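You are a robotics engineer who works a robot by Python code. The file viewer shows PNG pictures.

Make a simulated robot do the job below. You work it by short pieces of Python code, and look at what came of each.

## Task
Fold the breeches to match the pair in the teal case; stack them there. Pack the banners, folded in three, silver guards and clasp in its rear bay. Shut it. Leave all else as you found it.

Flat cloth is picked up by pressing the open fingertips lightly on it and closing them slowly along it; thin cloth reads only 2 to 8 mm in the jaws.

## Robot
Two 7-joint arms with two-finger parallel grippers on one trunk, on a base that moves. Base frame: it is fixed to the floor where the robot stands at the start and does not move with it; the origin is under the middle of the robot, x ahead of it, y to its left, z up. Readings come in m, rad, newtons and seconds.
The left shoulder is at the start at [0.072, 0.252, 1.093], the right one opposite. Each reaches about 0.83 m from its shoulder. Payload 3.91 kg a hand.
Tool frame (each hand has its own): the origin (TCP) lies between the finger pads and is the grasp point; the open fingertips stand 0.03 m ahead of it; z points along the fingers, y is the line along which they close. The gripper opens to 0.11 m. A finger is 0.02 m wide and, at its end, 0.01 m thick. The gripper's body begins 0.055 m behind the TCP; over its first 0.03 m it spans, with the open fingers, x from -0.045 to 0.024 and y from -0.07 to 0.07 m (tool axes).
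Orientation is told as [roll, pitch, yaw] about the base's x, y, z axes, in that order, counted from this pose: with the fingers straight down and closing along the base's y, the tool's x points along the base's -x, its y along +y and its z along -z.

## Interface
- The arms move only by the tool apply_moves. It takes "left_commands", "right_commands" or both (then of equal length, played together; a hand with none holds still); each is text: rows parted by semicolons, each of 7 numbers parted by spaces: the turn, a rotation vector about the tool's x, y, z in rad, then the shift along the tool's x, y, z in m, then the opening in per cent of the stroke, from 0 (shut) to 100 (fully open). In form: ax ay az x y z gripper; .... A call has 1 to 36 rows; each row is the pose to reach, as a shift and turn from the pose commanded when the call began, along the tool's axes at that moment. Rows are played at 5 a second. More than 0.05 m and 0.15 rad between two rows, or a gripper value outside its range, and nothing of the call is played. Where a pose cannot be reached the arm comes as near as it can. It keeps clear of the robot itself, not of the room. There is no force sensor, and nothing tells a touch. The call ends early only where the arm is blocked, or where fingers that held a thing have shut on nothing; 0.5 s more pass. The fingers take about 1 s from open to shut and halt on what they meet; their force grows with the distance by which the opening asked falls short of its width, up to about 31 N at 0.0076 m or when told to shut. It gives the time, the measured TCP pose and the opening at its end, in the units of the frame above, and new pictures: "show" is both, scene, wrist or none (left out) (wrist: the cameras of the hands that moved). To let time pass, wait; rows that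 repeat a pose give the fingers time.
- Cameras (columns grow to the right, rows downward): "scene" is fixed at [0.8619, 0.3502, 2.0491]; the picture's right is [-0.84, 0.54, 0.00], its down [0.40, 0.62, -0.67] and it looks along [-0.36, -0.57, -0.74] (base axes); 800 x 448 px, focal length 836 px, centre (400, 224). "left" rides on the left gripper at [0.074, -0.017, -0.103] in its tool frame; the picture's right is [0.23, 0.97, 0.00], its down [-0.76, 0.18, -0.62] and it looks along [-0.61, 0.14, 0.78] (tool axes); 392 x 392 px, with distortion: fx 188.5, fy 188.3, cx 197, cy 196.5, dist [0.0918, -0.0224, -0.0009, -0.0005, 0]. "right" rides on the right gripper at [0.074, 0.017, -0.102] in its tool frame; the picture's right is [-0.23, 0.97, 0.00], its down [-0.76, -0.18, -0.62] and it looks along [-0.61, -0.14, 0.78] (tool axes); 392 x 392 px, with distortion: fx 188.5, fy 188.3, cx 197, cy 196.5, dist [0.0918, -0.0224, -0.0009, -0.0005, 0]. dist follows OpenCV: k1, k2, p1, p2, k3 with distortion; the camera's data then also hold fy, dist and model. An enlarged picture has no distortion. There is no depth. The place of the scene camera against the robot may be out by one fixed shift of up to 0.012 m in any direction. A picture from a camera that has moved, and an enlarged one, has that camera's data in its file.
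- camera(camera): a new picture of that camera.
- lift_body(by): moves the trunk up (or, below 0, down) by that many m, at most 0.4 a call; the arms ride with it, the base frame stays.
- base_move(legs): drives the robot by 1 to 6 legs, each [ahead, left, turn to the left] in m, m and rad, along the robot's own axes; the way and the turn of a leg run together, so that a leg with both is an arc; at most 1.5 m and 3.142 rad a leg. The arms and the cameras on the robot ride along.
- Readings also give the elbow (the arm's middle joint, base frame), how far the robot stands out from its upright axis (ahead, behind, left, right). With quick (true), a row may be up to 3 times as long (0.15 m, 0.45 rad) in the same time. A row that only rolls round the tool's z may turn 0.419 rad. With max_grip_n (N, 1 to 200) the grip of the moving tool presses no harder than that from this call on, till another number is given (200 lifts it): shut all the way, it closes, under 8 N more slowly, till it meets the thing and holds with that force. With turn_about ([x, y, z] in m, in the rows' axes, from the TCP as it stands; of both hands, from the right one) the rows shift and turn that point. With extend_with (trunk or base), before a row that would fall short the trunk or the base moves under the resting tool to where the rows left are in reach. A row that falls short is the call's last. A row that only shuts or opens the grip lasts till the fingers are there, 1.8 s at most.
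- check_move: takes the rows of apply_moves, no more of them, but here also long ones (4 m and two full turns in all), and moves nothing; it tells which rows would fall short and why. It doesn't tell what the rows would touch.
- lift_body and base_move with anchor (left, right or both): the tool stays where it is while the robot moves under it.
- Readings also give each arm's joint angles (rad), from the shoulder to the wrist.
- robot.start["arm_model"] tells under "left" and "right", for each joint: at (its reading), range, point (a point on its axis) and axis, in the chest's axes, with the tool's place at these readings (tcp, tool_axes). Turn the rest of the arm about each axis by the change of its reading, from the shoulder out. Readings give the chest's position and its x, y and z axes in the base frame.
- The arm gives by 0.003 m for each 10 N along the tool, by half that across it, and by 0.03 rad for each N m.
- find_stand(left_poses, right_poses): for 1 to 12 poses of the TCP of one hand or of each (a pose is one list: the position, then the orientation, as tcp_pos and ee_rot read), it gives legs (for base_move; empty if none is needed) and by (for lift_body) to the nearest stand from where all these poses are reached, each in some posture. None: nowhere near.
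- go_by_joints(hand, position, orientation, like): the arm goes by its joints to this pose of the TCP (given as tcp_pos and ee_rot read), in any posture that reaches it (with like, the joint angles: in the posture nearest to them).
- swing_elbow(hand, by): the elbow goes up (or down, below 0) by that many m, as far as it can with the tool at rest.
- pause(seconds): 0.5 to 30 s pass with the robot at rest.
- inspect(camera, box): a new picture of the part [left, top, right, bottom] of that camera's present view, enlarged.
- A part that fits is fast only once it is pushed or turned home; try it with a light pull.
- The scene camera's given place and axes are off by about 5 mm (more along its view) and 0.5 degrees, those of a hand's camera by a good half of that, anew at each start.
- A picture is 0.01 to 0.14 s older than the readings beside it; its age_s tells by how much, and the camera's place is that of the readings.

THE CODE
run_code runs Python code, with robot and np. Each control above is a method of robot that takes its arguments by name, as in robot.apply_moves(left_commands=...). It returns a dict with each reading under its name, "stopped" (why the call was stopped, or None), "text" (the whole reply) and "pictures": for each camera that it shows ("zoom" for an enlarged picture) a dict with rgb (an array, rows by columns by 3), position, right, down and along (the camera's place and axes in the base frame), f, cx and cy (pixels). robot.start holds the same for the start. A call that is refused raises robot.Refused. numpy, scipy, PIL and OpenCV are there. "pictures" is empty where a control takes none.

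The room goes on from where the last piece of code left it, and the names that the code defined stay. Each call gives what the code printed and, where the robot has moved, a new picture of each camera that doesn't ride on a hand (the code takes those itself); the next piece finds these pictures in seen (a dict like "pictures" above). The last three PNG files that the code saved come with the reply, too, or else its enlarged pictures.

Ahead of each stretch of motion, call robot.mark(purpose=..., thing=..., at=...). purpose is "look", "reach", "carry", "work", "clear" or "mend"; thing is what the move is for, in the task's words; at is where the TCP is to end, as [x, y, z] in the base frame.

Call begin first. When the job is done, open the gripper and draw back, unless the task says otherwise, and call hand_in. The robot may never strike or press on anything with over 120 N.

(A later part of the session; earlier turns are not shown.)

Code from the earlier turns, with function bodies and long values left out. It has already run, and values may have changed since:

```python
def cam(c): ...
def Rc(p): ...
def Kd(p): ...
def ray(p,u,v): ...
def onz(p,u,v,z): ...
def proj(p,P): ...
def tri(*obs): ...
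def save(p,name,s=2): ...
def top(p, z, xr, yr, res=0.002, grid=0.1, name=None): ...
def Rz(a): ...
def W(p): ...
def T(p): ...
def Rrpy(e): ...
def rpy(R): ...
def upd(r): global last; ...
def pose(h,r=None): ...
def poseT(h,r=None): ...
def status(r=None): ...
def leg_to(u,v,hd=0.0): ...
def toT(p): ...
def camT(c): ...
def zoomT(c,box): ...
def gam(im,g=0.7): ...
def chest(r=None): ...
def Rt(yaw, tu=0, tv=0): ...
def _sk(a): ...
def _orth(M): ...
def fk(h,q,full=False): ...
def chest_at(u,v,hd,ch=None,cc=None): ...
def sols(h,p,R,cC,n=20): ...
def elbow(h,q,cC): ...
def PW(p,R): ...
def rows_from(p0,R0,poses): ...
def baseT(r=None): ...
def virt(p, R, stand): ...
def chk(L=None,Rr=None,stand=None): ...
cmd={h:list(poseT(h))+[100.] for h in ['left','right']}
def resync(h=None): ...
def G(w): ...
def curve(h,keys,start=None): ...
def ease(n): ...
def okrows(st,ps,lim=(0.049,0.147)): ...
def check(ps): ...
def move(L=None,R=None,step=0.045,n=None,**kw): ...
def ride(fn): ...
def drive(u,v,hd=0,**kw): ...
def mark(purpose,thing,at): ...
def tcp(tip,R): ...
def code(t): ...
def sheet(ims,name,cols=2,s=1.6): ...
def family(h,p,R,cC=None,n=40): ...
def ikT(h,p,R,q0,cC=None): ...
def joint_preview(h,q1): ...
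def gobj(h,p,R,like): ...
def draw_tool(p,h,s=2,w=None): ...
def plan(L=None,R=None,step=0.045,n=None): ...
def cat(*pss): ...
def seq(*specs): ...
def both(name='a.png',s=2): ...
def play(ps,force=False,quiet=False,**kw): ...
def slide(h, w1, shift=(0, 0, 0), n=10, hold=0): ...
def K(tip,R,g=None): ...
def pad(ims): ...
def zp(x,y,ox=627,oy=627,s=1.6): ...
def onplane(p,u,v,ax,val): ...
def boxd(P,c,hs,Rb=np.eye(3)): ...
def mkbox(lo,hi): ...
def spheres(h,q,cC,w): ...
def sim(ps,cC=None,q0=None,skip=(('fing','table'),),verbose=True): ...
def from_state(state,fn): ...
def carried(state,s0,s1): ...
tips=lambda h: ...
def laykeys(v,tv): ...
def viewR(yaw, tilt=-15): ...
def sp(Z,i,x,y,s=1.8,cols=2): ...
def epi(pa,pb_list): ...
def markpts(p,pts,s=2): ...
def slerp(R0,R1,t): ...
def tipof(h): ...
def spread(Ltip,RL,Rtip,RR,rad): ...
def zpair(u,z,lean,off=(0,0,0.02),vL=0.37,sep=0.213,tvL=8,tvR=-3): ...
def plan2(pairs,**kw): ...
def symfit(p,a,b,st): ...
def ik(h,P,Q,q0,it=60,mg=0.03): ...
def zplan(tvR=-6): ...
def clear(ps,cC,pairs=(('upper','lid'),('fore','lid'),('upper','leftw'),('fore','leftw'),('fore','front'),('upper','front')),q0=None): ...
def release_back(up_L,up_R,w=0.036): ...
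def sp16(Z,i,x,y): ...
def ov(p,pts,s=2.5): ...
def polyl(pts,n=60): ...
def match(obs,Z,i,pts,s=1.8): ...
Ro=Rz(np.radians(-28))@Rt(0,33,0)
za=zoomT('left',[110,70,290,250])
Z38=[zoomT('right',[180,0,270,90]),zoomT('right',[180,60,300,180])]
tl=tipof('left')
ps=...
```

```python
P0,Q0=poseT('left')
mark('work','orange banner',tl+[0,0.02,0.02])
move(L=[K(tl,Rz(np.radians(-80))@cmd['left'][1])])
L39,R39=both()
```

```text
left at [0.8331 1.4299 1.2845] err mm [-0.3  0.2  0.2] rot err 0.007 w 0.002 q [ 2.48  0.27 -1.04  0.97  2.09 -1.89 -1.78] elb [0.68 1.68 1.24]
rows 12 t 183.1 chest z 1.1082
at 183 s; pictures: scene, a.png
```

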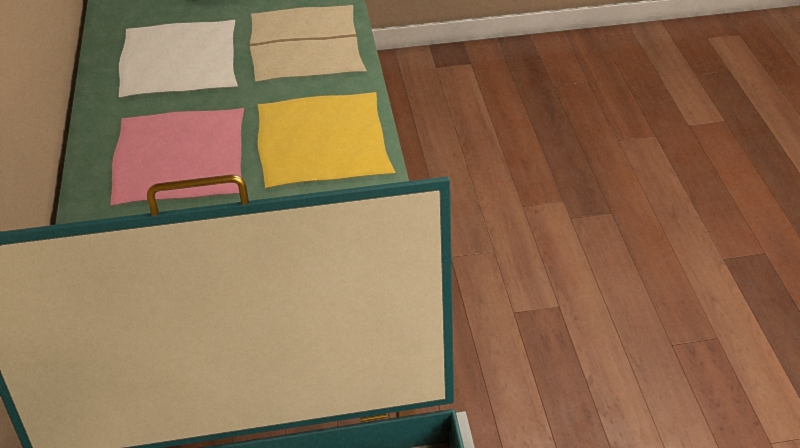

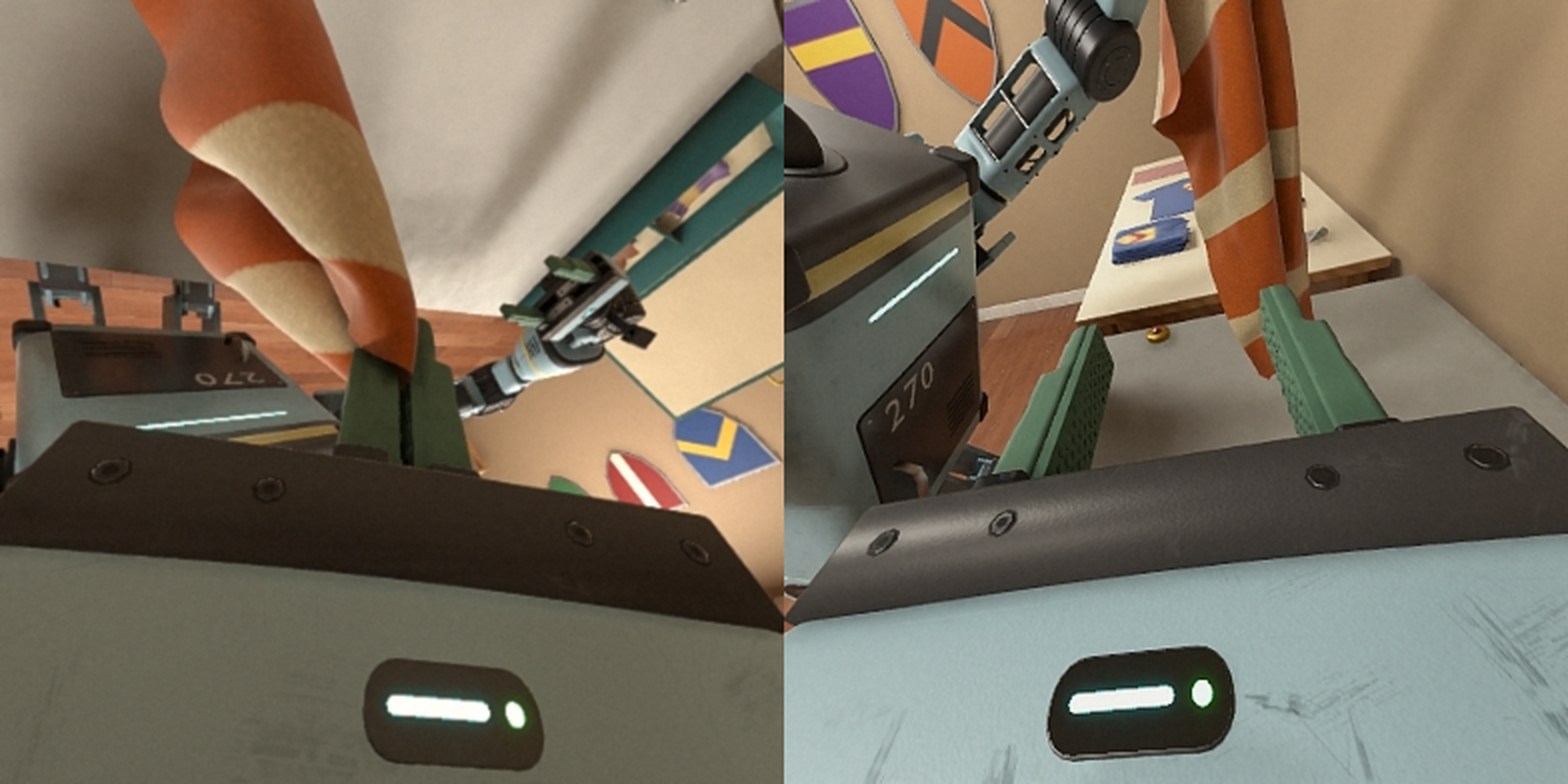

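```python
Z39=[zoomT('right',[165,0,245,80])]
sheet([gam(z['rgb'],0.8) for z in Z39],'a.png',cols=1,s=1.8)
P1,Q1=poseT('left');D=Q1@Q0.T
def moved(p,D,P0,P1):
    q=dict(p);q['position']=P1+D@(p['position']-P0)
    for k in ['right','down','along']: q[k]=D@p[k]
    return q
Z38m=[moved(z,D,P0,P1) for z in Z38]
im=ov(Z39[0],[Z38m[0]['position']+ray(*sp(Z38m,0,484,328))*t for t in np.arange(0.36,0.47,0.01)],1.8);save(im,'a.png',1.4)
```

```text
at 185 s; pictures: a.png
```

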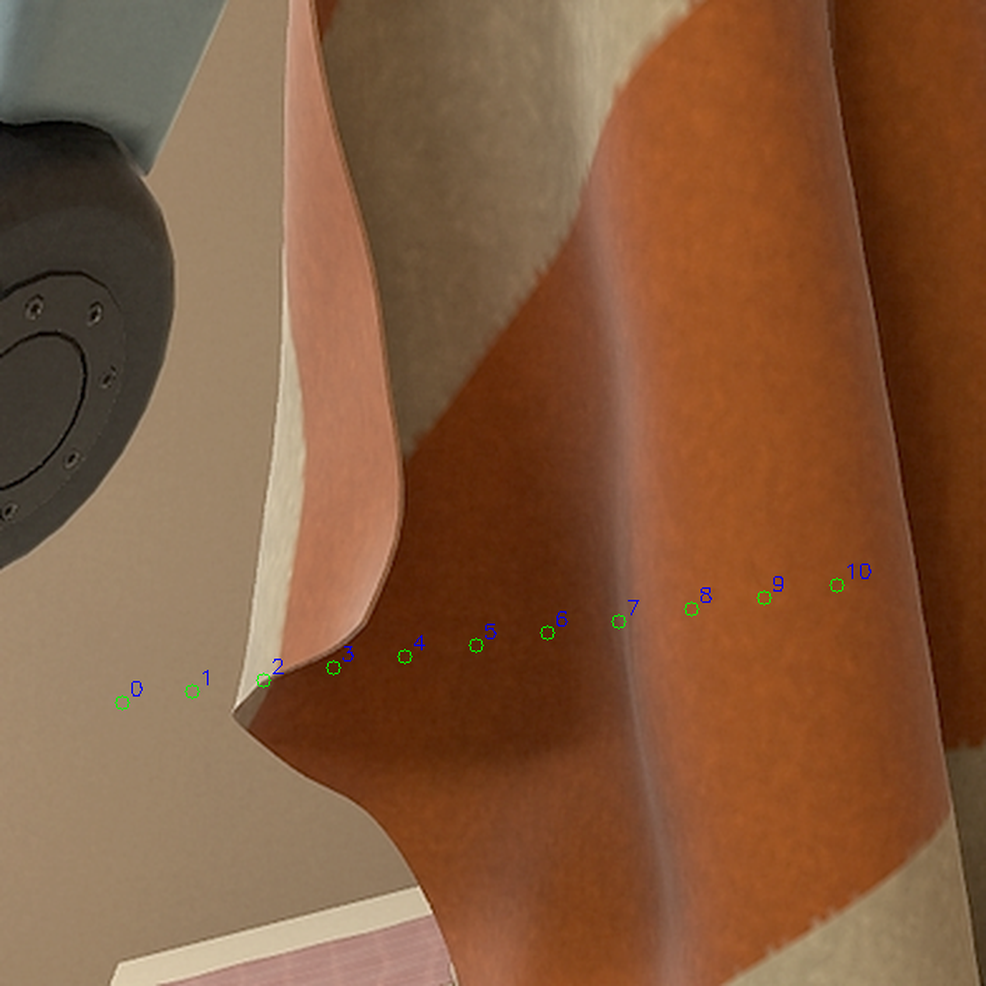

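```python
f=lambda x,y:(Z39[0],x/2.52,y/2.52)
B,res=tri(sp(Z38m,0,484,328),f(362,627));print('corner',B,res)
S1,res=tri(sp(Z38m,0,361,388),f(281,670));print('stripe',S1,res)
for px in [(430,195),(385,30)]:
    print(min([tri(sp(Z38m,0,*px),f(x,y)) for x,y in polyl([(362,627),(395,560),(403,490),(385,330),(350,160),(315,10)],100)],key=lambda t:t[1][0]))
l=(S1-B)/np.linalg.norm(S1-B);print('length dir',l,np.linalg.norm(S1-B))
```

```text
corner [0.7777 1.3798 1.1733] [0.0021, 0.0021]
stripe [0.7644 1.4043 1.1697] [0.0014, 0.0014]
(array([0.7874, 1.388 , 1.1939]), [0.0001, 0.0001])
(array([0.788 , 1.3936, 1.2195]), [0.0, 0.0])
length dir [-0.4748  0.8708 -0.1275] 0.028126265091396447
at 185 s; pictures: none, as the robot has not moved
```

```python
import inspect as _ins
print(status())
print(B,S1,l)
print(cmd)
```

```text
left T [0.8331 1.4299 1.2845] rpy [  31.4  -16.6 -169.8] w 0.002 q [ 2.48  0.27 -1.04  0.97  2.09 -1.89 -1.78] elb [0.681 1.682 1.236]
right T [0.77   1.0699 1.1312] rpy [ -2.7  87.9 -92.9] w 0.0597 q [ 1.82  1.33 -1.12  1.73 -0.15  1.22 -1.36] elb [0.476 0.8   1.082]
t 183.1 base T [0.3066 1.3723] hd -0.78 chest [0.3616 1.3704 1.1082] trunk [-0.363, 0.152] out [0.63, 0.3, 0.4, 0.64]
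None
[0.7777 1.3798 1.1733] [0.7644 1.4043 1.1697] [-0.4748  0.8708 -0.1275]
{'left': [array([0.8335, 1.4297, 1.2843]), array([[ 0.944 ,  0.296 , -0.1455],
       [ 0.1677, -0.8106, -0.561 ],
       [-0.284 ,  0.5052, -0.8149]]), 0.0], 'right': [array([0.7701, 1.0699, 1.1312]), array([[ 0.0018,  1.    ,  0.0027],
       [ 0.0367, -0.0028,  0.9993],
       [ 0.9993, -0.0017, -0.0367]]), 54.54545454545454]}
at 185 s; pictures: none, as the robot has not moved
```

```python
pr=camT('right'); pl=camT('left')
a=markpts(pr,[B,S1,B+0.1*l],2.2)
b=markpts(pl,[B,S1,B+0.1*l],2.2)
print(type(a))
sheet([a,b],'a.png',2,1)
z=zoomT('right',[100,80,300,280])
save(z['rgb'] if isinstance(z,dict) else z,'b.png')
```

```text
<class 'numpy.ndarray'>
at 185 s; pictures: a.png, b.png
```

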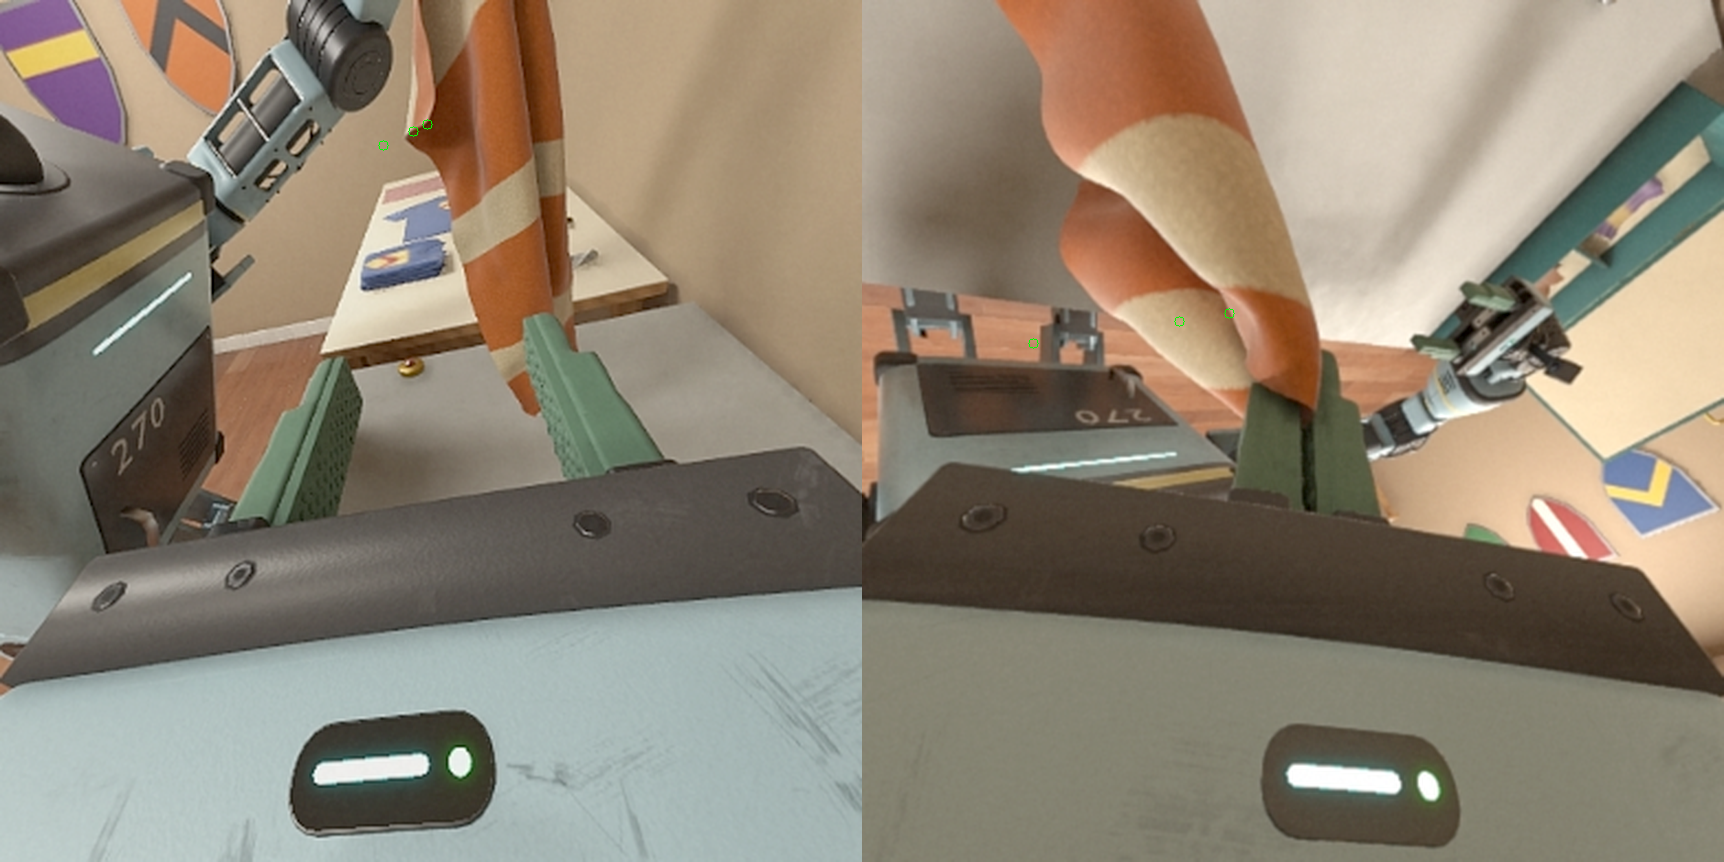

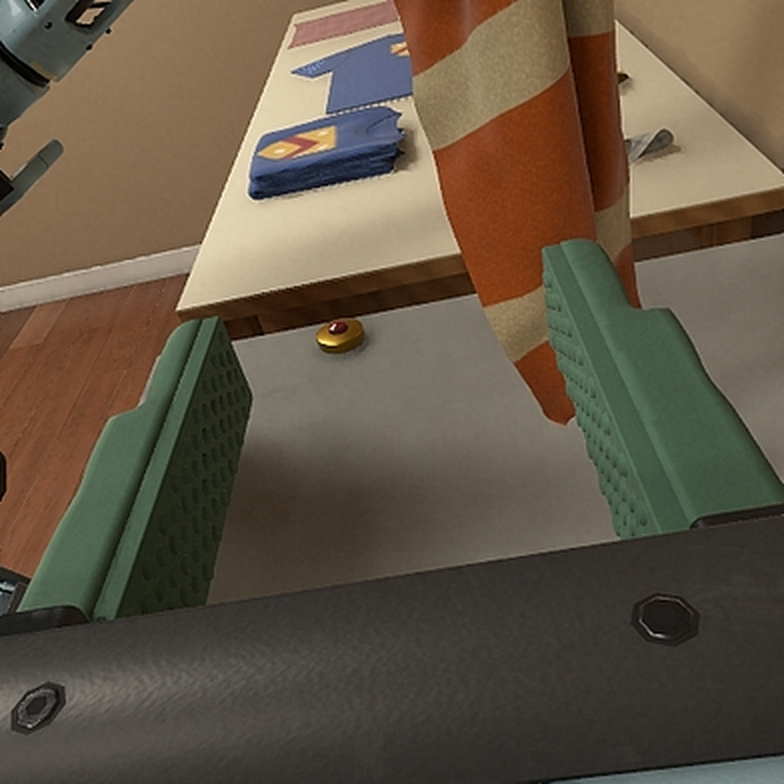

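```python
z=zoomT('right',[150,0,270,120])
save(markpts(z,[B,S1,B+0.1*l,[0.787,1.388,1.194],[0.788,1.394,1.22]],1.2),'b.png')
Rg=Rz(np.radians(18))@Rt(-90,0,90)
print(Rg)
d=Rg[:,2]
tipG=B+d*0.028+np.array([0.004,0,0.014])
print(tipG)
ps=plan(R=[K(tipG-d*0.065,Rg,G(0.032))])
print(len(ps['right'])); print(check(ps)); sim(ps)
```

```text
[[-0.      0.9511 -0.309 ]
 [ 0.      0.309   0.9511]
 [ 1.      0.     -0.    ]]
[0.7731 1.4064 1.1873]
7
{'stopped': None, 'text': 'every row is in reach', 'every row is in reach': '', 'pictures': {}}
  right ikerr 0.000 close: [('upper-table', (0.218, 2)), ('fore-table', (0.218, 2)), ('fore-wall', (0.234, 6))] elb end [0.65 0.93 1.09] q end [ 2.02  0.66 -1.19  1.58 -0.27  1.04 -1.18] lim [0.95 1.07 1.38 0.76 2.6  0.82 1.67]
at 185 s; pictures: scene, b.png
```

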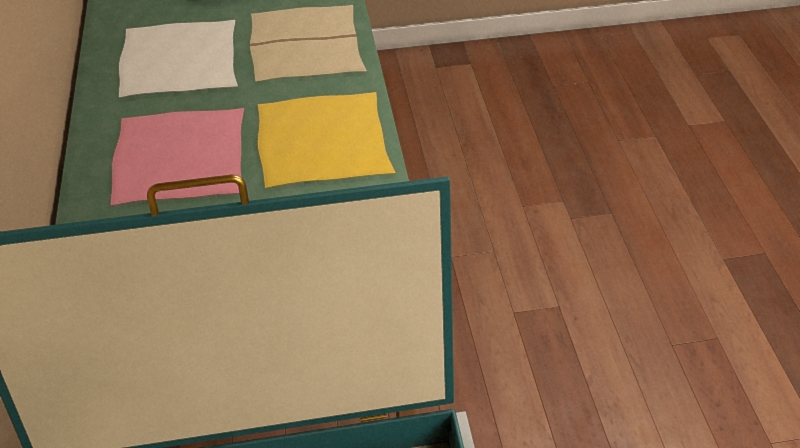

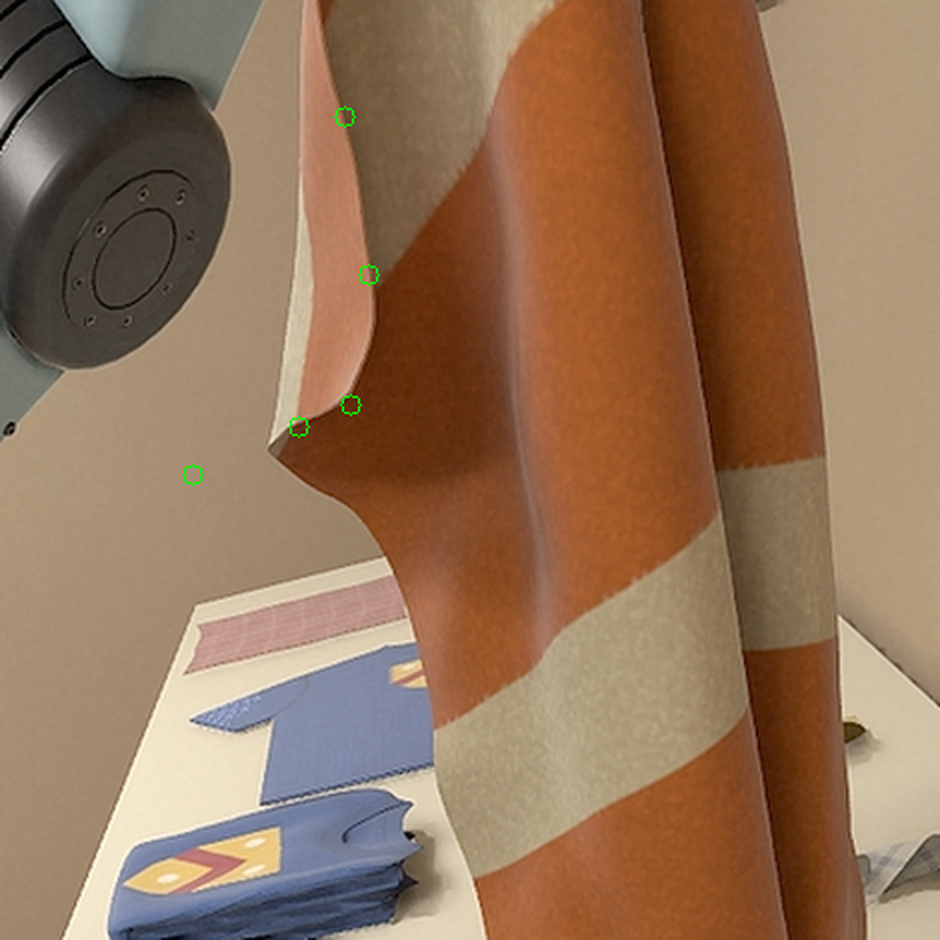

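```python
mark('reach','corner of the orange banner',tcp(tipG,Rg))
r=play(ps)
status()
pr=camT('right'); pl=camT('left')
z=zoomT('right',[110,50,290,230])
save(markpts(z,[B,S1,tipG,[0.787,1.388,1.194],[0.788,1.394,1.22]],1.2),'b.png')
sheet([markpts(pr,[B,S1,tipG],2.2),markpts(pl,[B,S1,tipG],2.2)],'a.png',2,1)
```

```text
right at [0.801  1.3163 1.1884] err mm [-1.4  0.3  1.1] rot err 0.004 w 0.032 q [ 2.03  0.67 -1.21  1.58 -0.25  1.04 -1.2 ] elb [0.65 0.93 1.09]
rows 7 t 187.0 chest z 1.1094
left T [0.8331 1.4295 1.2848] rpy [  31.4  -16.6 -169.7] w 0.002 q [ 2.48  0.27 -1.04  0.97  2.09 -1.89 -1.78] elb [0.681 1.682 1.237]
right T [0.801  1.3163 1.1884] rpy [87.7 89.9 15.9] w 0.032 q [ 2.03  0.67 -1.21  1.58 -0.25  1.04 -1.2 ] elb [0.651 0.931 1.092]
t 187.0 base T [0.3066 1.3723] hd -0.78 chest [0.3612 1.3707 1.1094] trunk [-0.363, 0.152] out [0.63, 0.3, 0.4, 0.51]
at 187 s; pictures: scene, b.png, a.png
```

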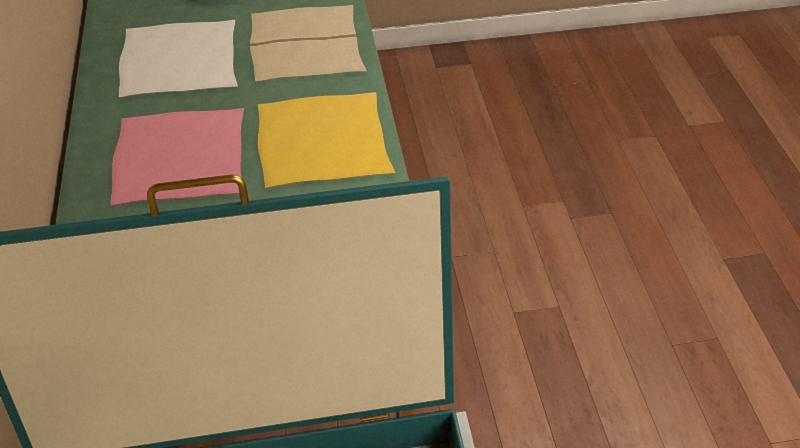

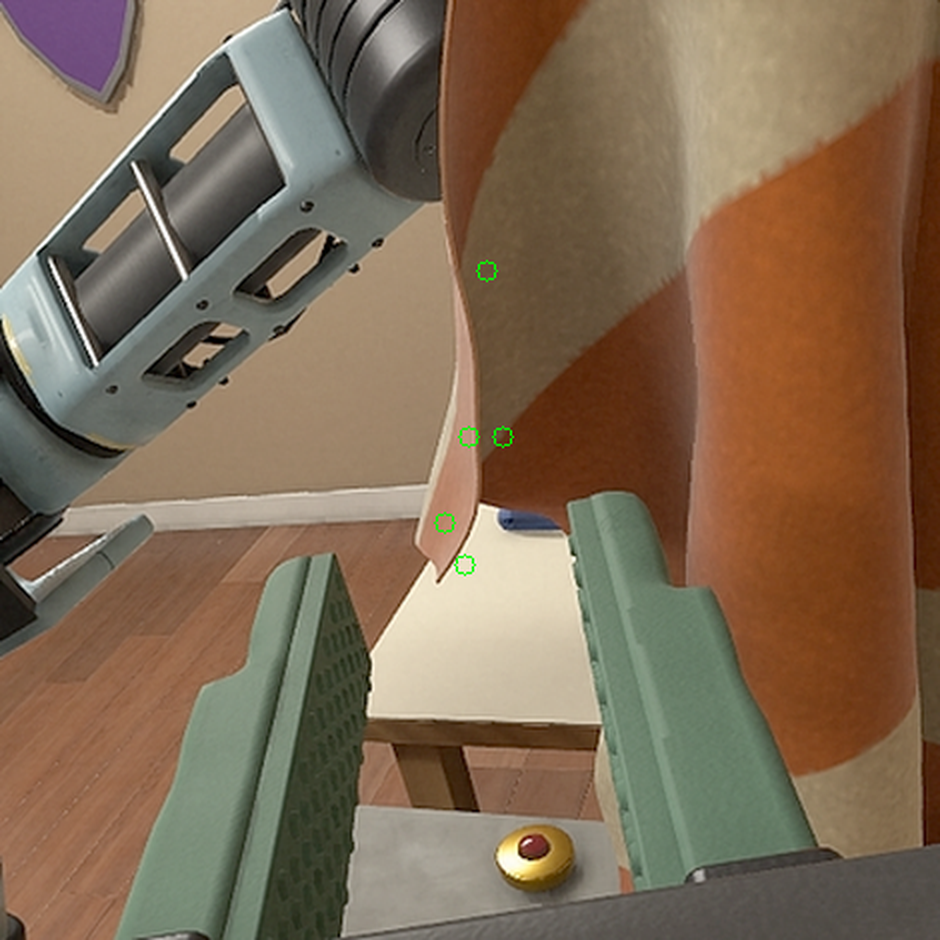

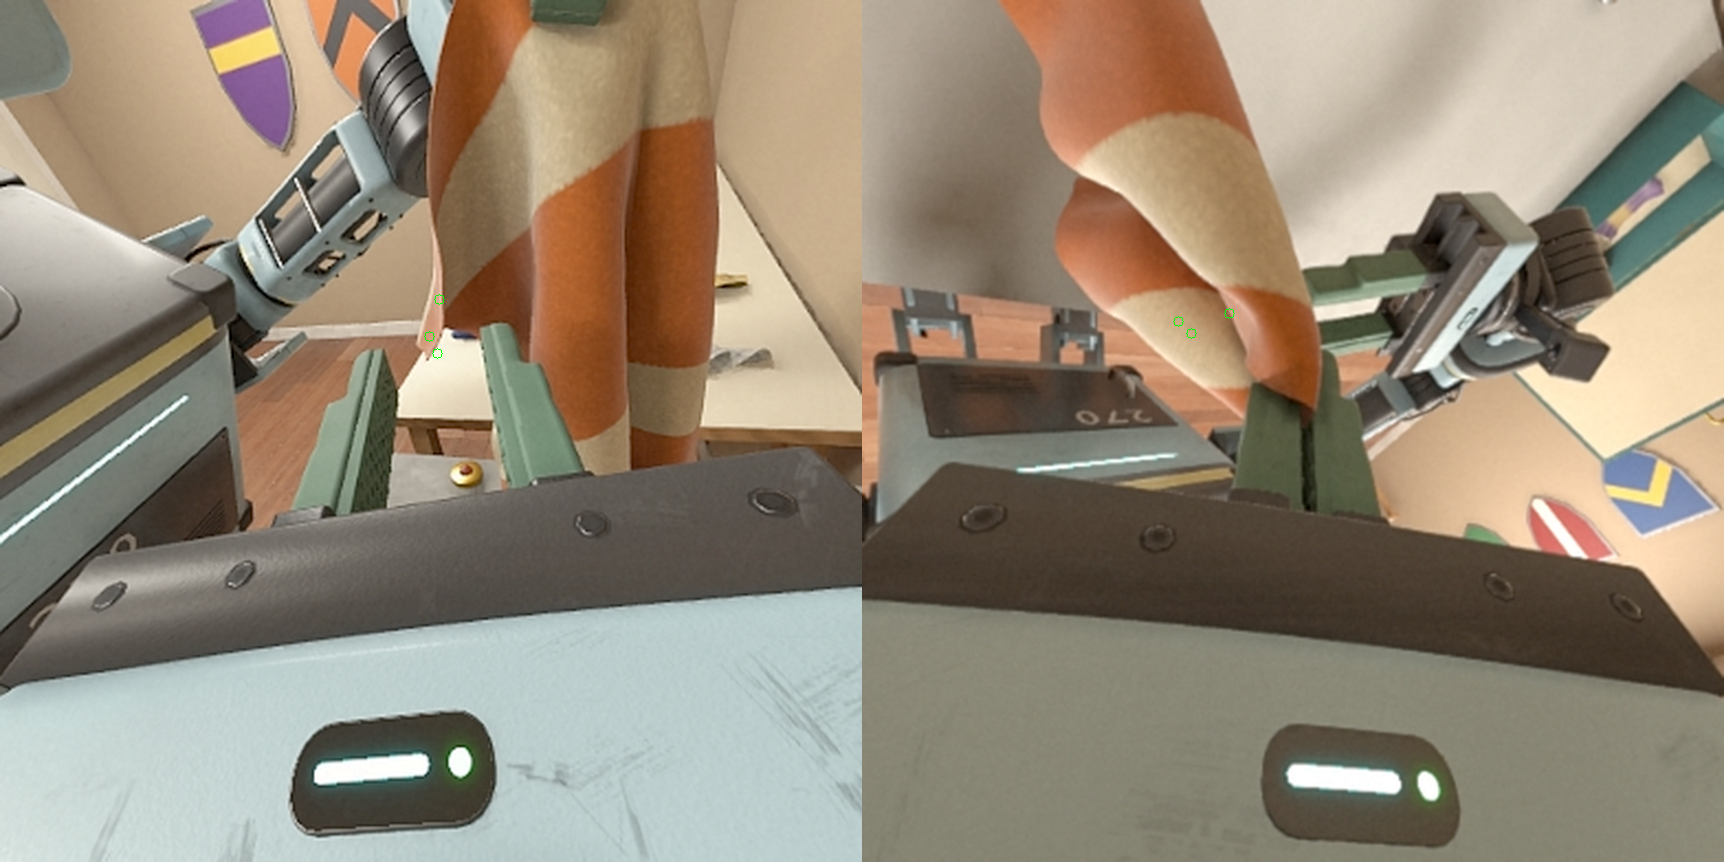

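```python
for nm,(x,y) in dict(B=(438,582),S1=(422,549),e1=(478,480),e2=(465,290)).items():
    o,dv=ray(z,x/1.2,y/1.2) if isinstance(ray(z,x/1.2,y/1.2),tuple) else (None,None)
    if o is None:
        dv=ray(z,x/1.2,y/1.2); o=z['position']
    print(nm,[np.round(o+dv*(vv-o[1])/dv[1],4) for vv in (1.375,1.38,1.39,1.405)])
```

```text
B [array([0.8536, 1.375 , 0.9894]), array([0.8537, 1.38  , 0.9804]), array([0.854 , 1.39  , 0.9624]), array([0.8545, 1.405 , 0.9354])]
S1 [array([0.8454, 1.375 , 1.0189]), array([0.8453, 1.38  , 1.0109]), array([0.8451, 1.39  , 0.9948]), array([0.8447, 1.405 , 0.9708])]
e1 [array([0.8669, 1.375 , 1.0771]), array([0.8675, 1.38  , 1.071 ]), array([0.8687, 1.39  , 1.0588]), array([0.8705, 1.405 , 1.0405])]
e2 [array([0.857 , 1.375 , 1.1693]), array([0.8573, 1.38  , 1.1663]), array([0.8578, 1.39  , 1.1602]), array([0.8586, 1.405 , 1.151 ])]
at 187 s; pictures: none, as the robot has not moved
```

```python
print(z['position'],z['rgb'].shape,z['f'],z['cx'],z['cy'])
print(ray(z,438/1.2,582/1.2)); print(proj(z,B))
for nm,(x,y) in dict(B=(438,582),S1=(422,549),e1=(478,480),e2=(465,290)).items():
    print(nm,[np.round(onplane(z,x/1.2,y/1.2,1,vv),4) for vv in (1.375,1.38,1.39,1.405)])
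```

```text
[0.8486 1.2238 1.2615] (392, 392, 3) 419.1 189.5 314.6
[ 0.0159  0.4857 -0.874 ]
[[194.1065 235.4083]]
B [array([0.8536, 1.375 , 0.9894]), array([0.8537, 1.38  , 0.9804]), array([0.854 , 1.39  , 0.9624]), array([0.8545, 1.405 , 0.9354])]
S1 [array([0.8454, 1.375 , 1.0189]), array([0.8453, 1.38  , 1.0109]), array([0.8451, 1.39  , 0.9948]), array([0.8447, 1.405 , 0.9708])]
e1 [array([0.8669, 1.375 , 1.0771]), array([0.8675, 1.38  , 1.071 ]), array([0.8687, 1.39  , 1.0588]), array([0.8705, 1.405 , 1.0405])]
e2 [array([0.857 , 1.375 , 1.1693]), array([0.8573, 1.38  , 1.1663]), array([0.8578, 1.39  , 1.1602]), array([0.8586, 1.405 , 1.151 ])]
at 187 s; pictures: none, as the robot has not moved
```

```python
for nm,(x,y) in dict(B=(438,582),S1=(422,549),e1=(478,480),e2=(465,290)).items():
    print(nm,[np.round(onplane(z,x/2.4,y/2.4,1,vv),4) for vv in (1.375,1.38,1.39,1.405)])
print(tipof('right'))
```

```text
B [array([0.7735, 1.375 , 1.1727]), array([0.771 , 1.38  , 1.1698]), array([0.7661, 1.39  , 1.1639]), array([0.7586, 1.405 , 1.1551])]
S1 [array([0.7722, 1.375 , 1.1798]), array([0.7696, 1.38  , 1.1771]), array([0.7646, 1.39  , 1.1717]), array([0.757 , 1.405 , 1.1635])]
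e1 [array([0.786 , 1.375 , 1.1922]), array([0.7839, 1.38  , 1.1899]), array([0.7798, 1.39  , 1.1854]), array([0.7736, 1.405 , 1.1785])]
e2 [array([0.7908, 1.375 , 1.2226]), array([0.7889, 1.38  , 1.2213]), array([0.7851, 1.39  , 1.2187]), array([0.7794, 1.405 , 1.2149])]
[0.7932 1.3446 1.1873]
at 187 s; pictures: none, as the robot has not moved
```

```python
tipG=np.array([0.7685,1.409,1.183])
mark('reach','corner of the orange banner',tcp(tipG,Rg))
r=move(R=[K(tipG,Rg,G(0.030))],step=0.025)
z1=zoomT('right',[110,70,290,250])
play({'right':slide('right',0,(0,0,0),4,2)})
z2=zoomT('right',[110,70,290,250])
pr=camT('right'); pl=camT('left')
sheet([z1['rgb'],z2['rgb'],pr['rgb'],pl['rgb']],'a.png',2,1.8)
```

```text
right at [0.7763 1.3809 1.1835] err mm [-1.5  0.4  0.5] rot err 0.002 w 0.032 q [ 2.05  0.58 -1.25  1.67 -0.27  0.86 -1.18] elb [0.67 0.96 1.09]
rows 4 t 188.2 chest z 1.1086
right at [0.7765 1.3808 1.1834] err mm [-1.3  0.3  0.4] rot err 0.002 w 0.002 q [ 2.05  0.58 -1.25  1.67 -0.27  0.86 -1.18] elb [0.67 0.96 1.09]
rows 6 t 190.4 chest z 1.1087
at 191 s; pictures: scene, a.png
```

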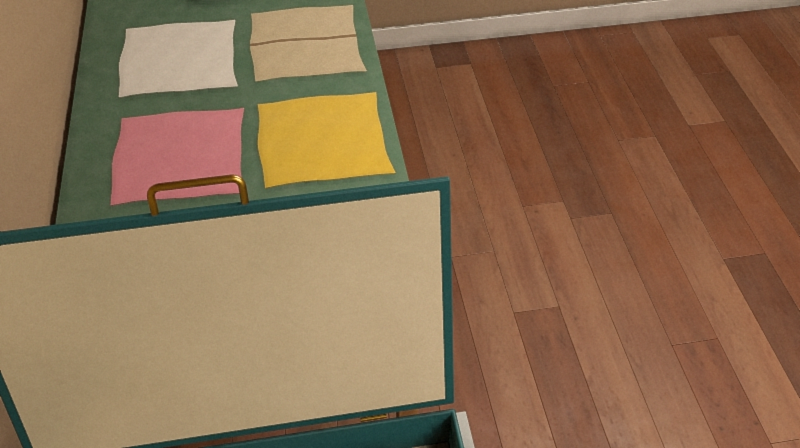

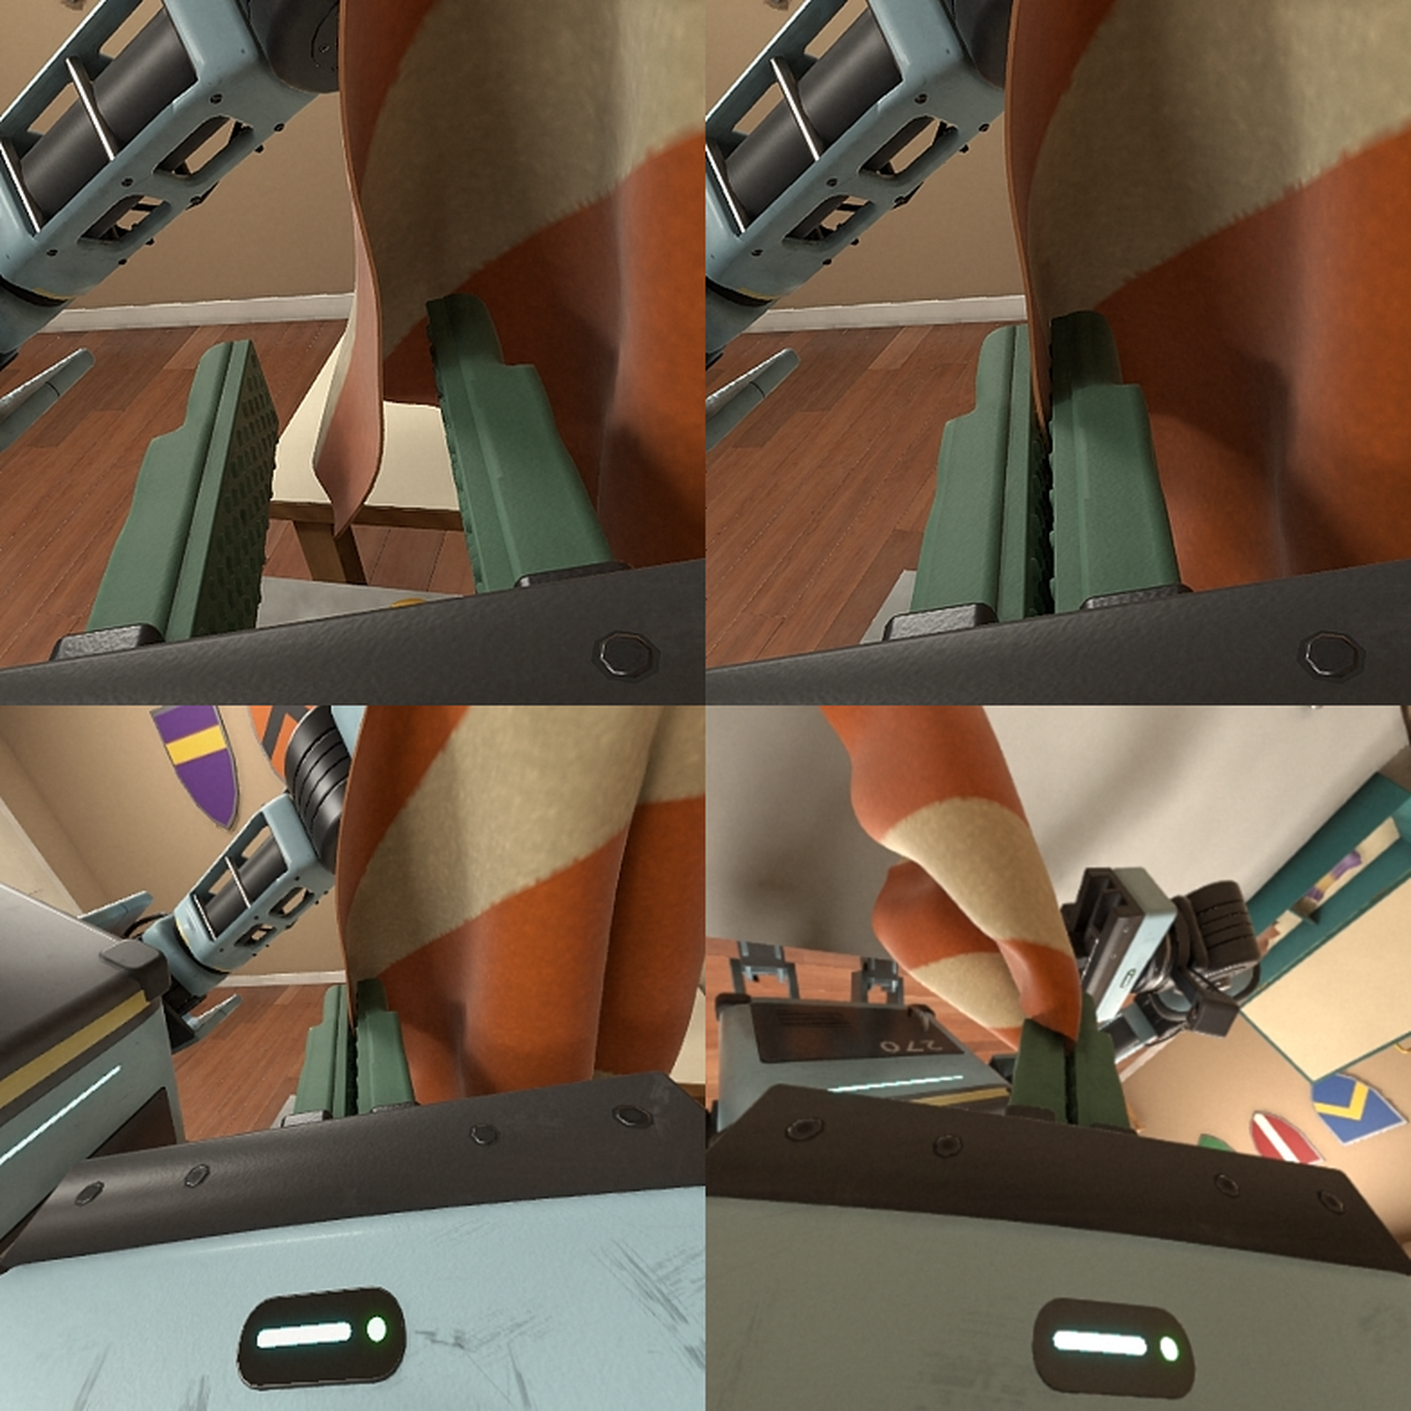

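```python
resync()
RL0=cmd['left'][1].copy(); tl=tipof('left'); tr=tipof('right')
print(tl,tr,cmd['left'][2],cmd['right'][2])
RR1=Rt(-90,35,-8)
RLo=Rt(-90,0,-90)
up=np.array([0.0,-0.02,0.075])
s1=dict(L=[K(tl+up,RL0,0)],R=[K(tr+up+np.array([0.01,-0.005,0.005]),Rg,0)])
s2=dict(L=[K(tl+up-RL0[:,2]*0.005,RL0,G(0.035)),K(tl+up-RL0[:,2]*0.045,RL0,G(0.04))],R=[K(tr+up+np.array([0.012,-0.01,0.01]),Rg,0),K(tr+up+np.array([0.015,-0.03,0.02]),Rg,0)],n=5)
s3=dict(L=[K([0.82,1.52,1.27],slerp(RL0,RLo,0.45),G(0.04)),K([0.80,1.42,1.05],RLo,G(0.04))],R=[K([0.80,1.26,1.285],slerp(Rg,RR1,0.5),0),K([0.82,1.19,1.285],RR1,0)])
ps=seq(s1,s2,s3)
print({h:len(v) for h,v in ps.items()})
print(check(ps)); sim(ps)
```

```text
[0.8289 1.4128 1.2601] [0.7672 1.4093 1.1835] 0.0 0.0
{'left': 22, 'right': 22}
{'stopped': None, 'text': 'left hand would fall short: row 4, 5, 6, 7, 8, 9 (row 4: joint 5, 6 at its end (1 is at the shoulder); short by 0.004 m and 0.0 rad; another posture of the arm reaches the last pose; with extend_with the robot looks for a place from which the rows are in reach)', 'left hand would fall short': 'row 4, 5, 6, 7, 8, 9 (row 4: joint 5, 6 at its end (1 is at the shoulder); short by 0.004 m and 0.0 rad; another posture of the arm reaches the last pose; with extend_with the robot looks for a place from which the rows are in reach)', 'pictures': {}}
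  left ikerr 0.026 close: [('cam-table', (0.15, 21)), ('fore-table', (0.188, 21)), ('wrist-table', (0.204, 21))] elb end [0.6  1.87 1.03] q end [ 1.73  0.94 -1.26  1.9   2.83 -0.64 -1.43] lim [0.06 0.4  0.66 0.31 0.03 0.03 0.87]
  right ikerr 0.000 close: [('upper-table', (0.244, 0)), ('fore-wall', (0.245, 6)), ('wrist-wall', (0.257, 6))] elb end [0.57 0.97 1.32] q end [ 2.94  0.54 -1.56  1.58 -1.44  1.81 -0.58] lim [0.03 0.94 0.96 0.9  1.43 0.2  1.88]
at 191 s; pictures: scene
```

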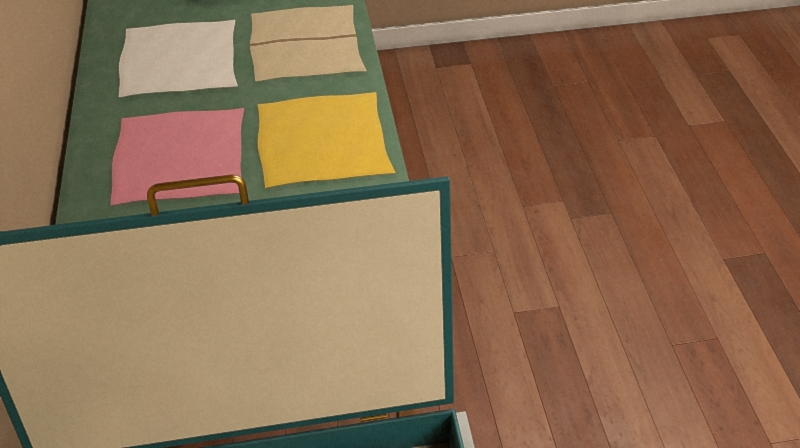

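```python
RLa=slerp(RL0,RLo,0.12); RLb=slerp(RL0,RLo,0.3)
s1=dict(L=[K(tl+np.array([0.0,0.003,0.02]),RLa,G(0.03))],R=[K(tr+np.array([0.0,-0.02,0.06]),Rg,0)],n=4)
s2=dict(L=[K(tl+np.array([0.005,0.05,0.04]),RLb,G(0.04)),K([0.82,1.50,1.22],slerp(RL0,RLo,0.62),G(0.04)),K([0.80,1.42,1.05],RLo,G(0.04))],
        R=[K([0.778,1.345,1.28],slerp(Rg,RR1,0.15),0),K([0.80,1.26,1.285],slerp(Rg,RR1,0.55),0),K([0.82,1.19,1.285],RR1,0)])
ps=seq(s1,s2)
print({h:len(v) for h,v in ps.items()})
print(check(ps)['text']); sim(ps)
# min distance between hands' parts
def parts(p,R):
    pts=[p+R@np.array(x) for x in [(0,0,0.03),(0,0,0),(0.024,0.07,-0.055),(0.024,-0.07,-0.055),(-0.045,0.07,-0.055),(-0.045,-0.07,-0.055),(0.09,0,-0.1),(0,0,-0.1),(0,0,-0.19)]]
    return np.array(pts)
for a,b in zip(ps['left'],ps['right']):
    A=parts(a[0],a[1]);Bb=parts(b[0],b[1])
    D=np.linalg.norm(A[:,None]-Bb[None],axis=2); i=np.unravel_index(D.argmin(),D.shape)
    print(round(D.min(),3),i,end=' | ')
```

```text
{'left': 19, 'right': 19}
every row is in reach
  left ikerr 0.000 close: [('cam-table', (0.15, 18)), ('fore-table', (0.168, 18)), ('upper-table', (0.183, 18))] elb end [0.59 1.85 0.97] q end [ 1.47  0.85 -0.9   1.9   2.48 -0.73 -1.14] lim [0.49 0.67 1.53 0.61 0.36 0.11 1.24]
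  right ikerr 0.000 close: [('upper-table', (0.241, 0)), ('fore-table', (0.243, 0)), ('fore-wall', (0.26, 2))] elb end [0.57 0.97 1.32] q end [ 2.94  0.54 -1.56  1.58 -1.44  1.81 -0.58] lim [0.03 0.94 0.94 0.85 1.43 0.2  1.84]
0.087 (np.int64(0), np.int64(2)) | 0.085 (np.int64(0), np.int64(0)) | 0.079 (np.int64(0), np.int64(0)) | 0.076 (np.int64(0), np.int64(0)) | 0.083 (np.int64(0), np.int64(0)) | 0.103 (np.int64(0), np.int64(0)) | 0.131 (np.int64(0), np.int64(0)) | 0.156 (np.int64(0), np.int64(0)) | 0.181 (np.int64(0), np.int64(0)) | 0.205 (np.int64(0), np.int64(0)) | 0.228 (np.int64(0), np.int64(0)) | 0.248 (np.int64(0), np.int64(0)) | 0.264 (np.int64(0), np.int64(0)) | 0.277 (np.int64(0), np.int64(0)) | 0.29 (np.int64(0), np.int64(0)) | 0.302 (np.int64(0), np.int64(0)) | 0.314 (np.int64(0), np.int64(0)) | 0.324 (np.int64(0), np.int64(0)) | 0.329 (np.int64(0), np.int64(0)) |
at 191 s; pictures: scene
```

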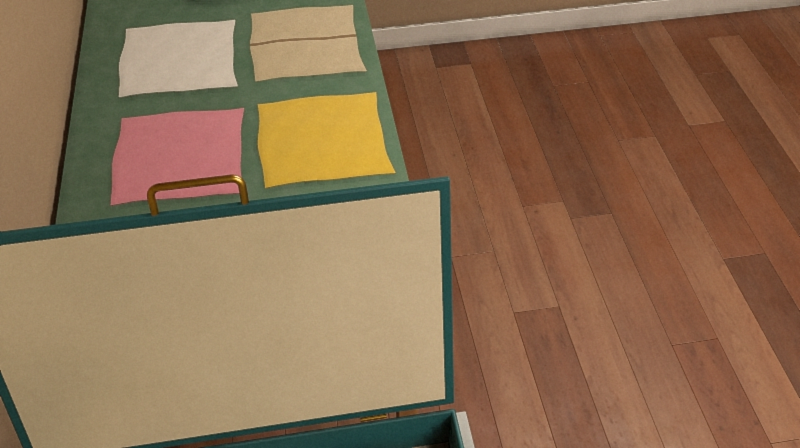

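```python
mark('reach','second corner of the orange banner',tcp(np.array([0.80,1.42,1.05]),RLo))
r=play(ps)
status()
pr=camT('right'); pl=camT('left')
sheet([pl['rgb'],pr['rgb']],'a.png',2,2.2)
```

```text
left at [0.8003 1.45   1.05  ] err mm [ 0.3 -0.   0. ] rot err 0.002 w 0.0398 q [ 1.45  0.84 -0.88  1.9   2.46 -0.74 -1.13] elb [0.59 1.85 0.97]
right at [0.8039 1.1938 1.3103] err mm [ 1.  -0.1  1. ] rot err 0.005 w 0.002 q [ 2.92  0.54 -1.53  1.57 -1.45  1.82 -0.59] elb [0.58 0.97 1.32]
rows 19 t 194.8 chest z 1.1084
left T [0.8003 1.45   1.05  ] rpy [123.1 -89.9 146.9] w 0.0398 q [ 1.45  0.84 -0.88  1.9   2.46 -0.74 -1.13] elb [0.589 1.851 0.97 ]
right T [0.8039 1.1938 1.3103] rpy [ 35.1  -7.5 -92.1] w 0.002 q [ 2.92  0.54 -1.53  1.57 -1.45  1.82 -0.59] elb [0.577 0.972 1.321]
t 194.8 base T [0.3066 1.3723] hd -0.78 chest [0.3619 1.3704 1.1084] trunk [-0.363, 0.152] out [0.54, 0.3, 0.56, 0.46]
at 195 s; pictures: scene, a.png
```

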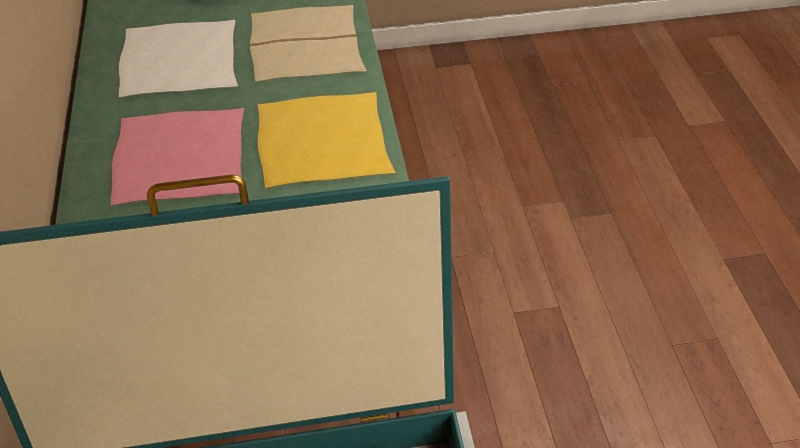

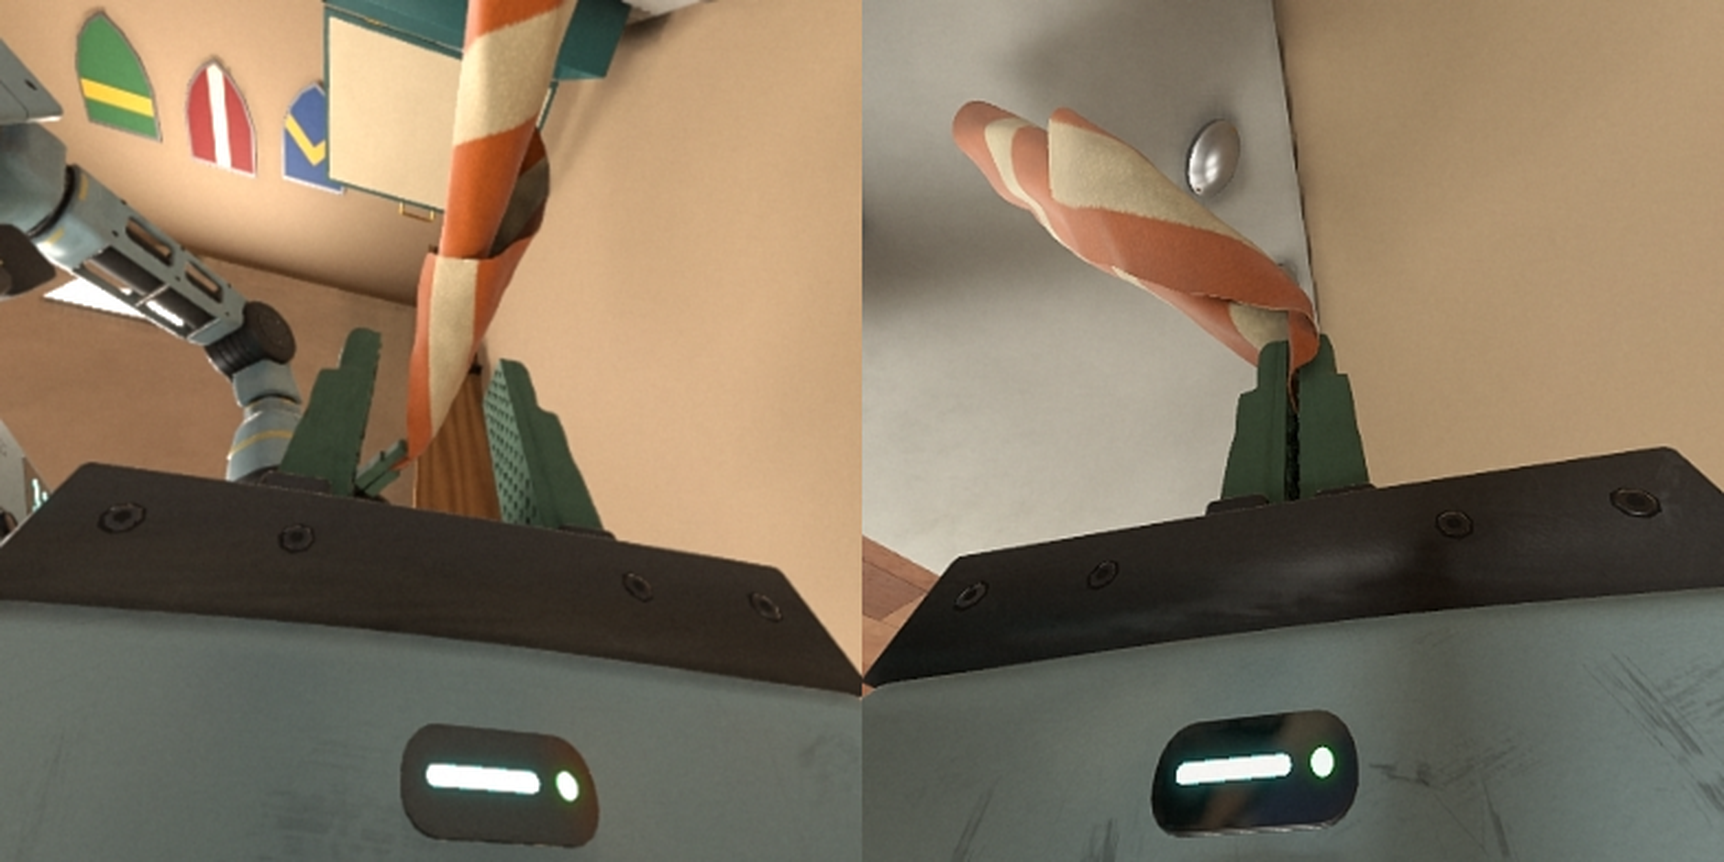

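```python
Z=[zoomT('left',[150,40,290,180]),zoomT('right',[30,20,170,160]),zoomT('left',[120,0,340,220]),zoomT('right',[100,70,230,200])]
sheet([q['rgb'] for q in Z],'a.png',2,1.8)
```

```text
at 198 s; pictures: a.png
```

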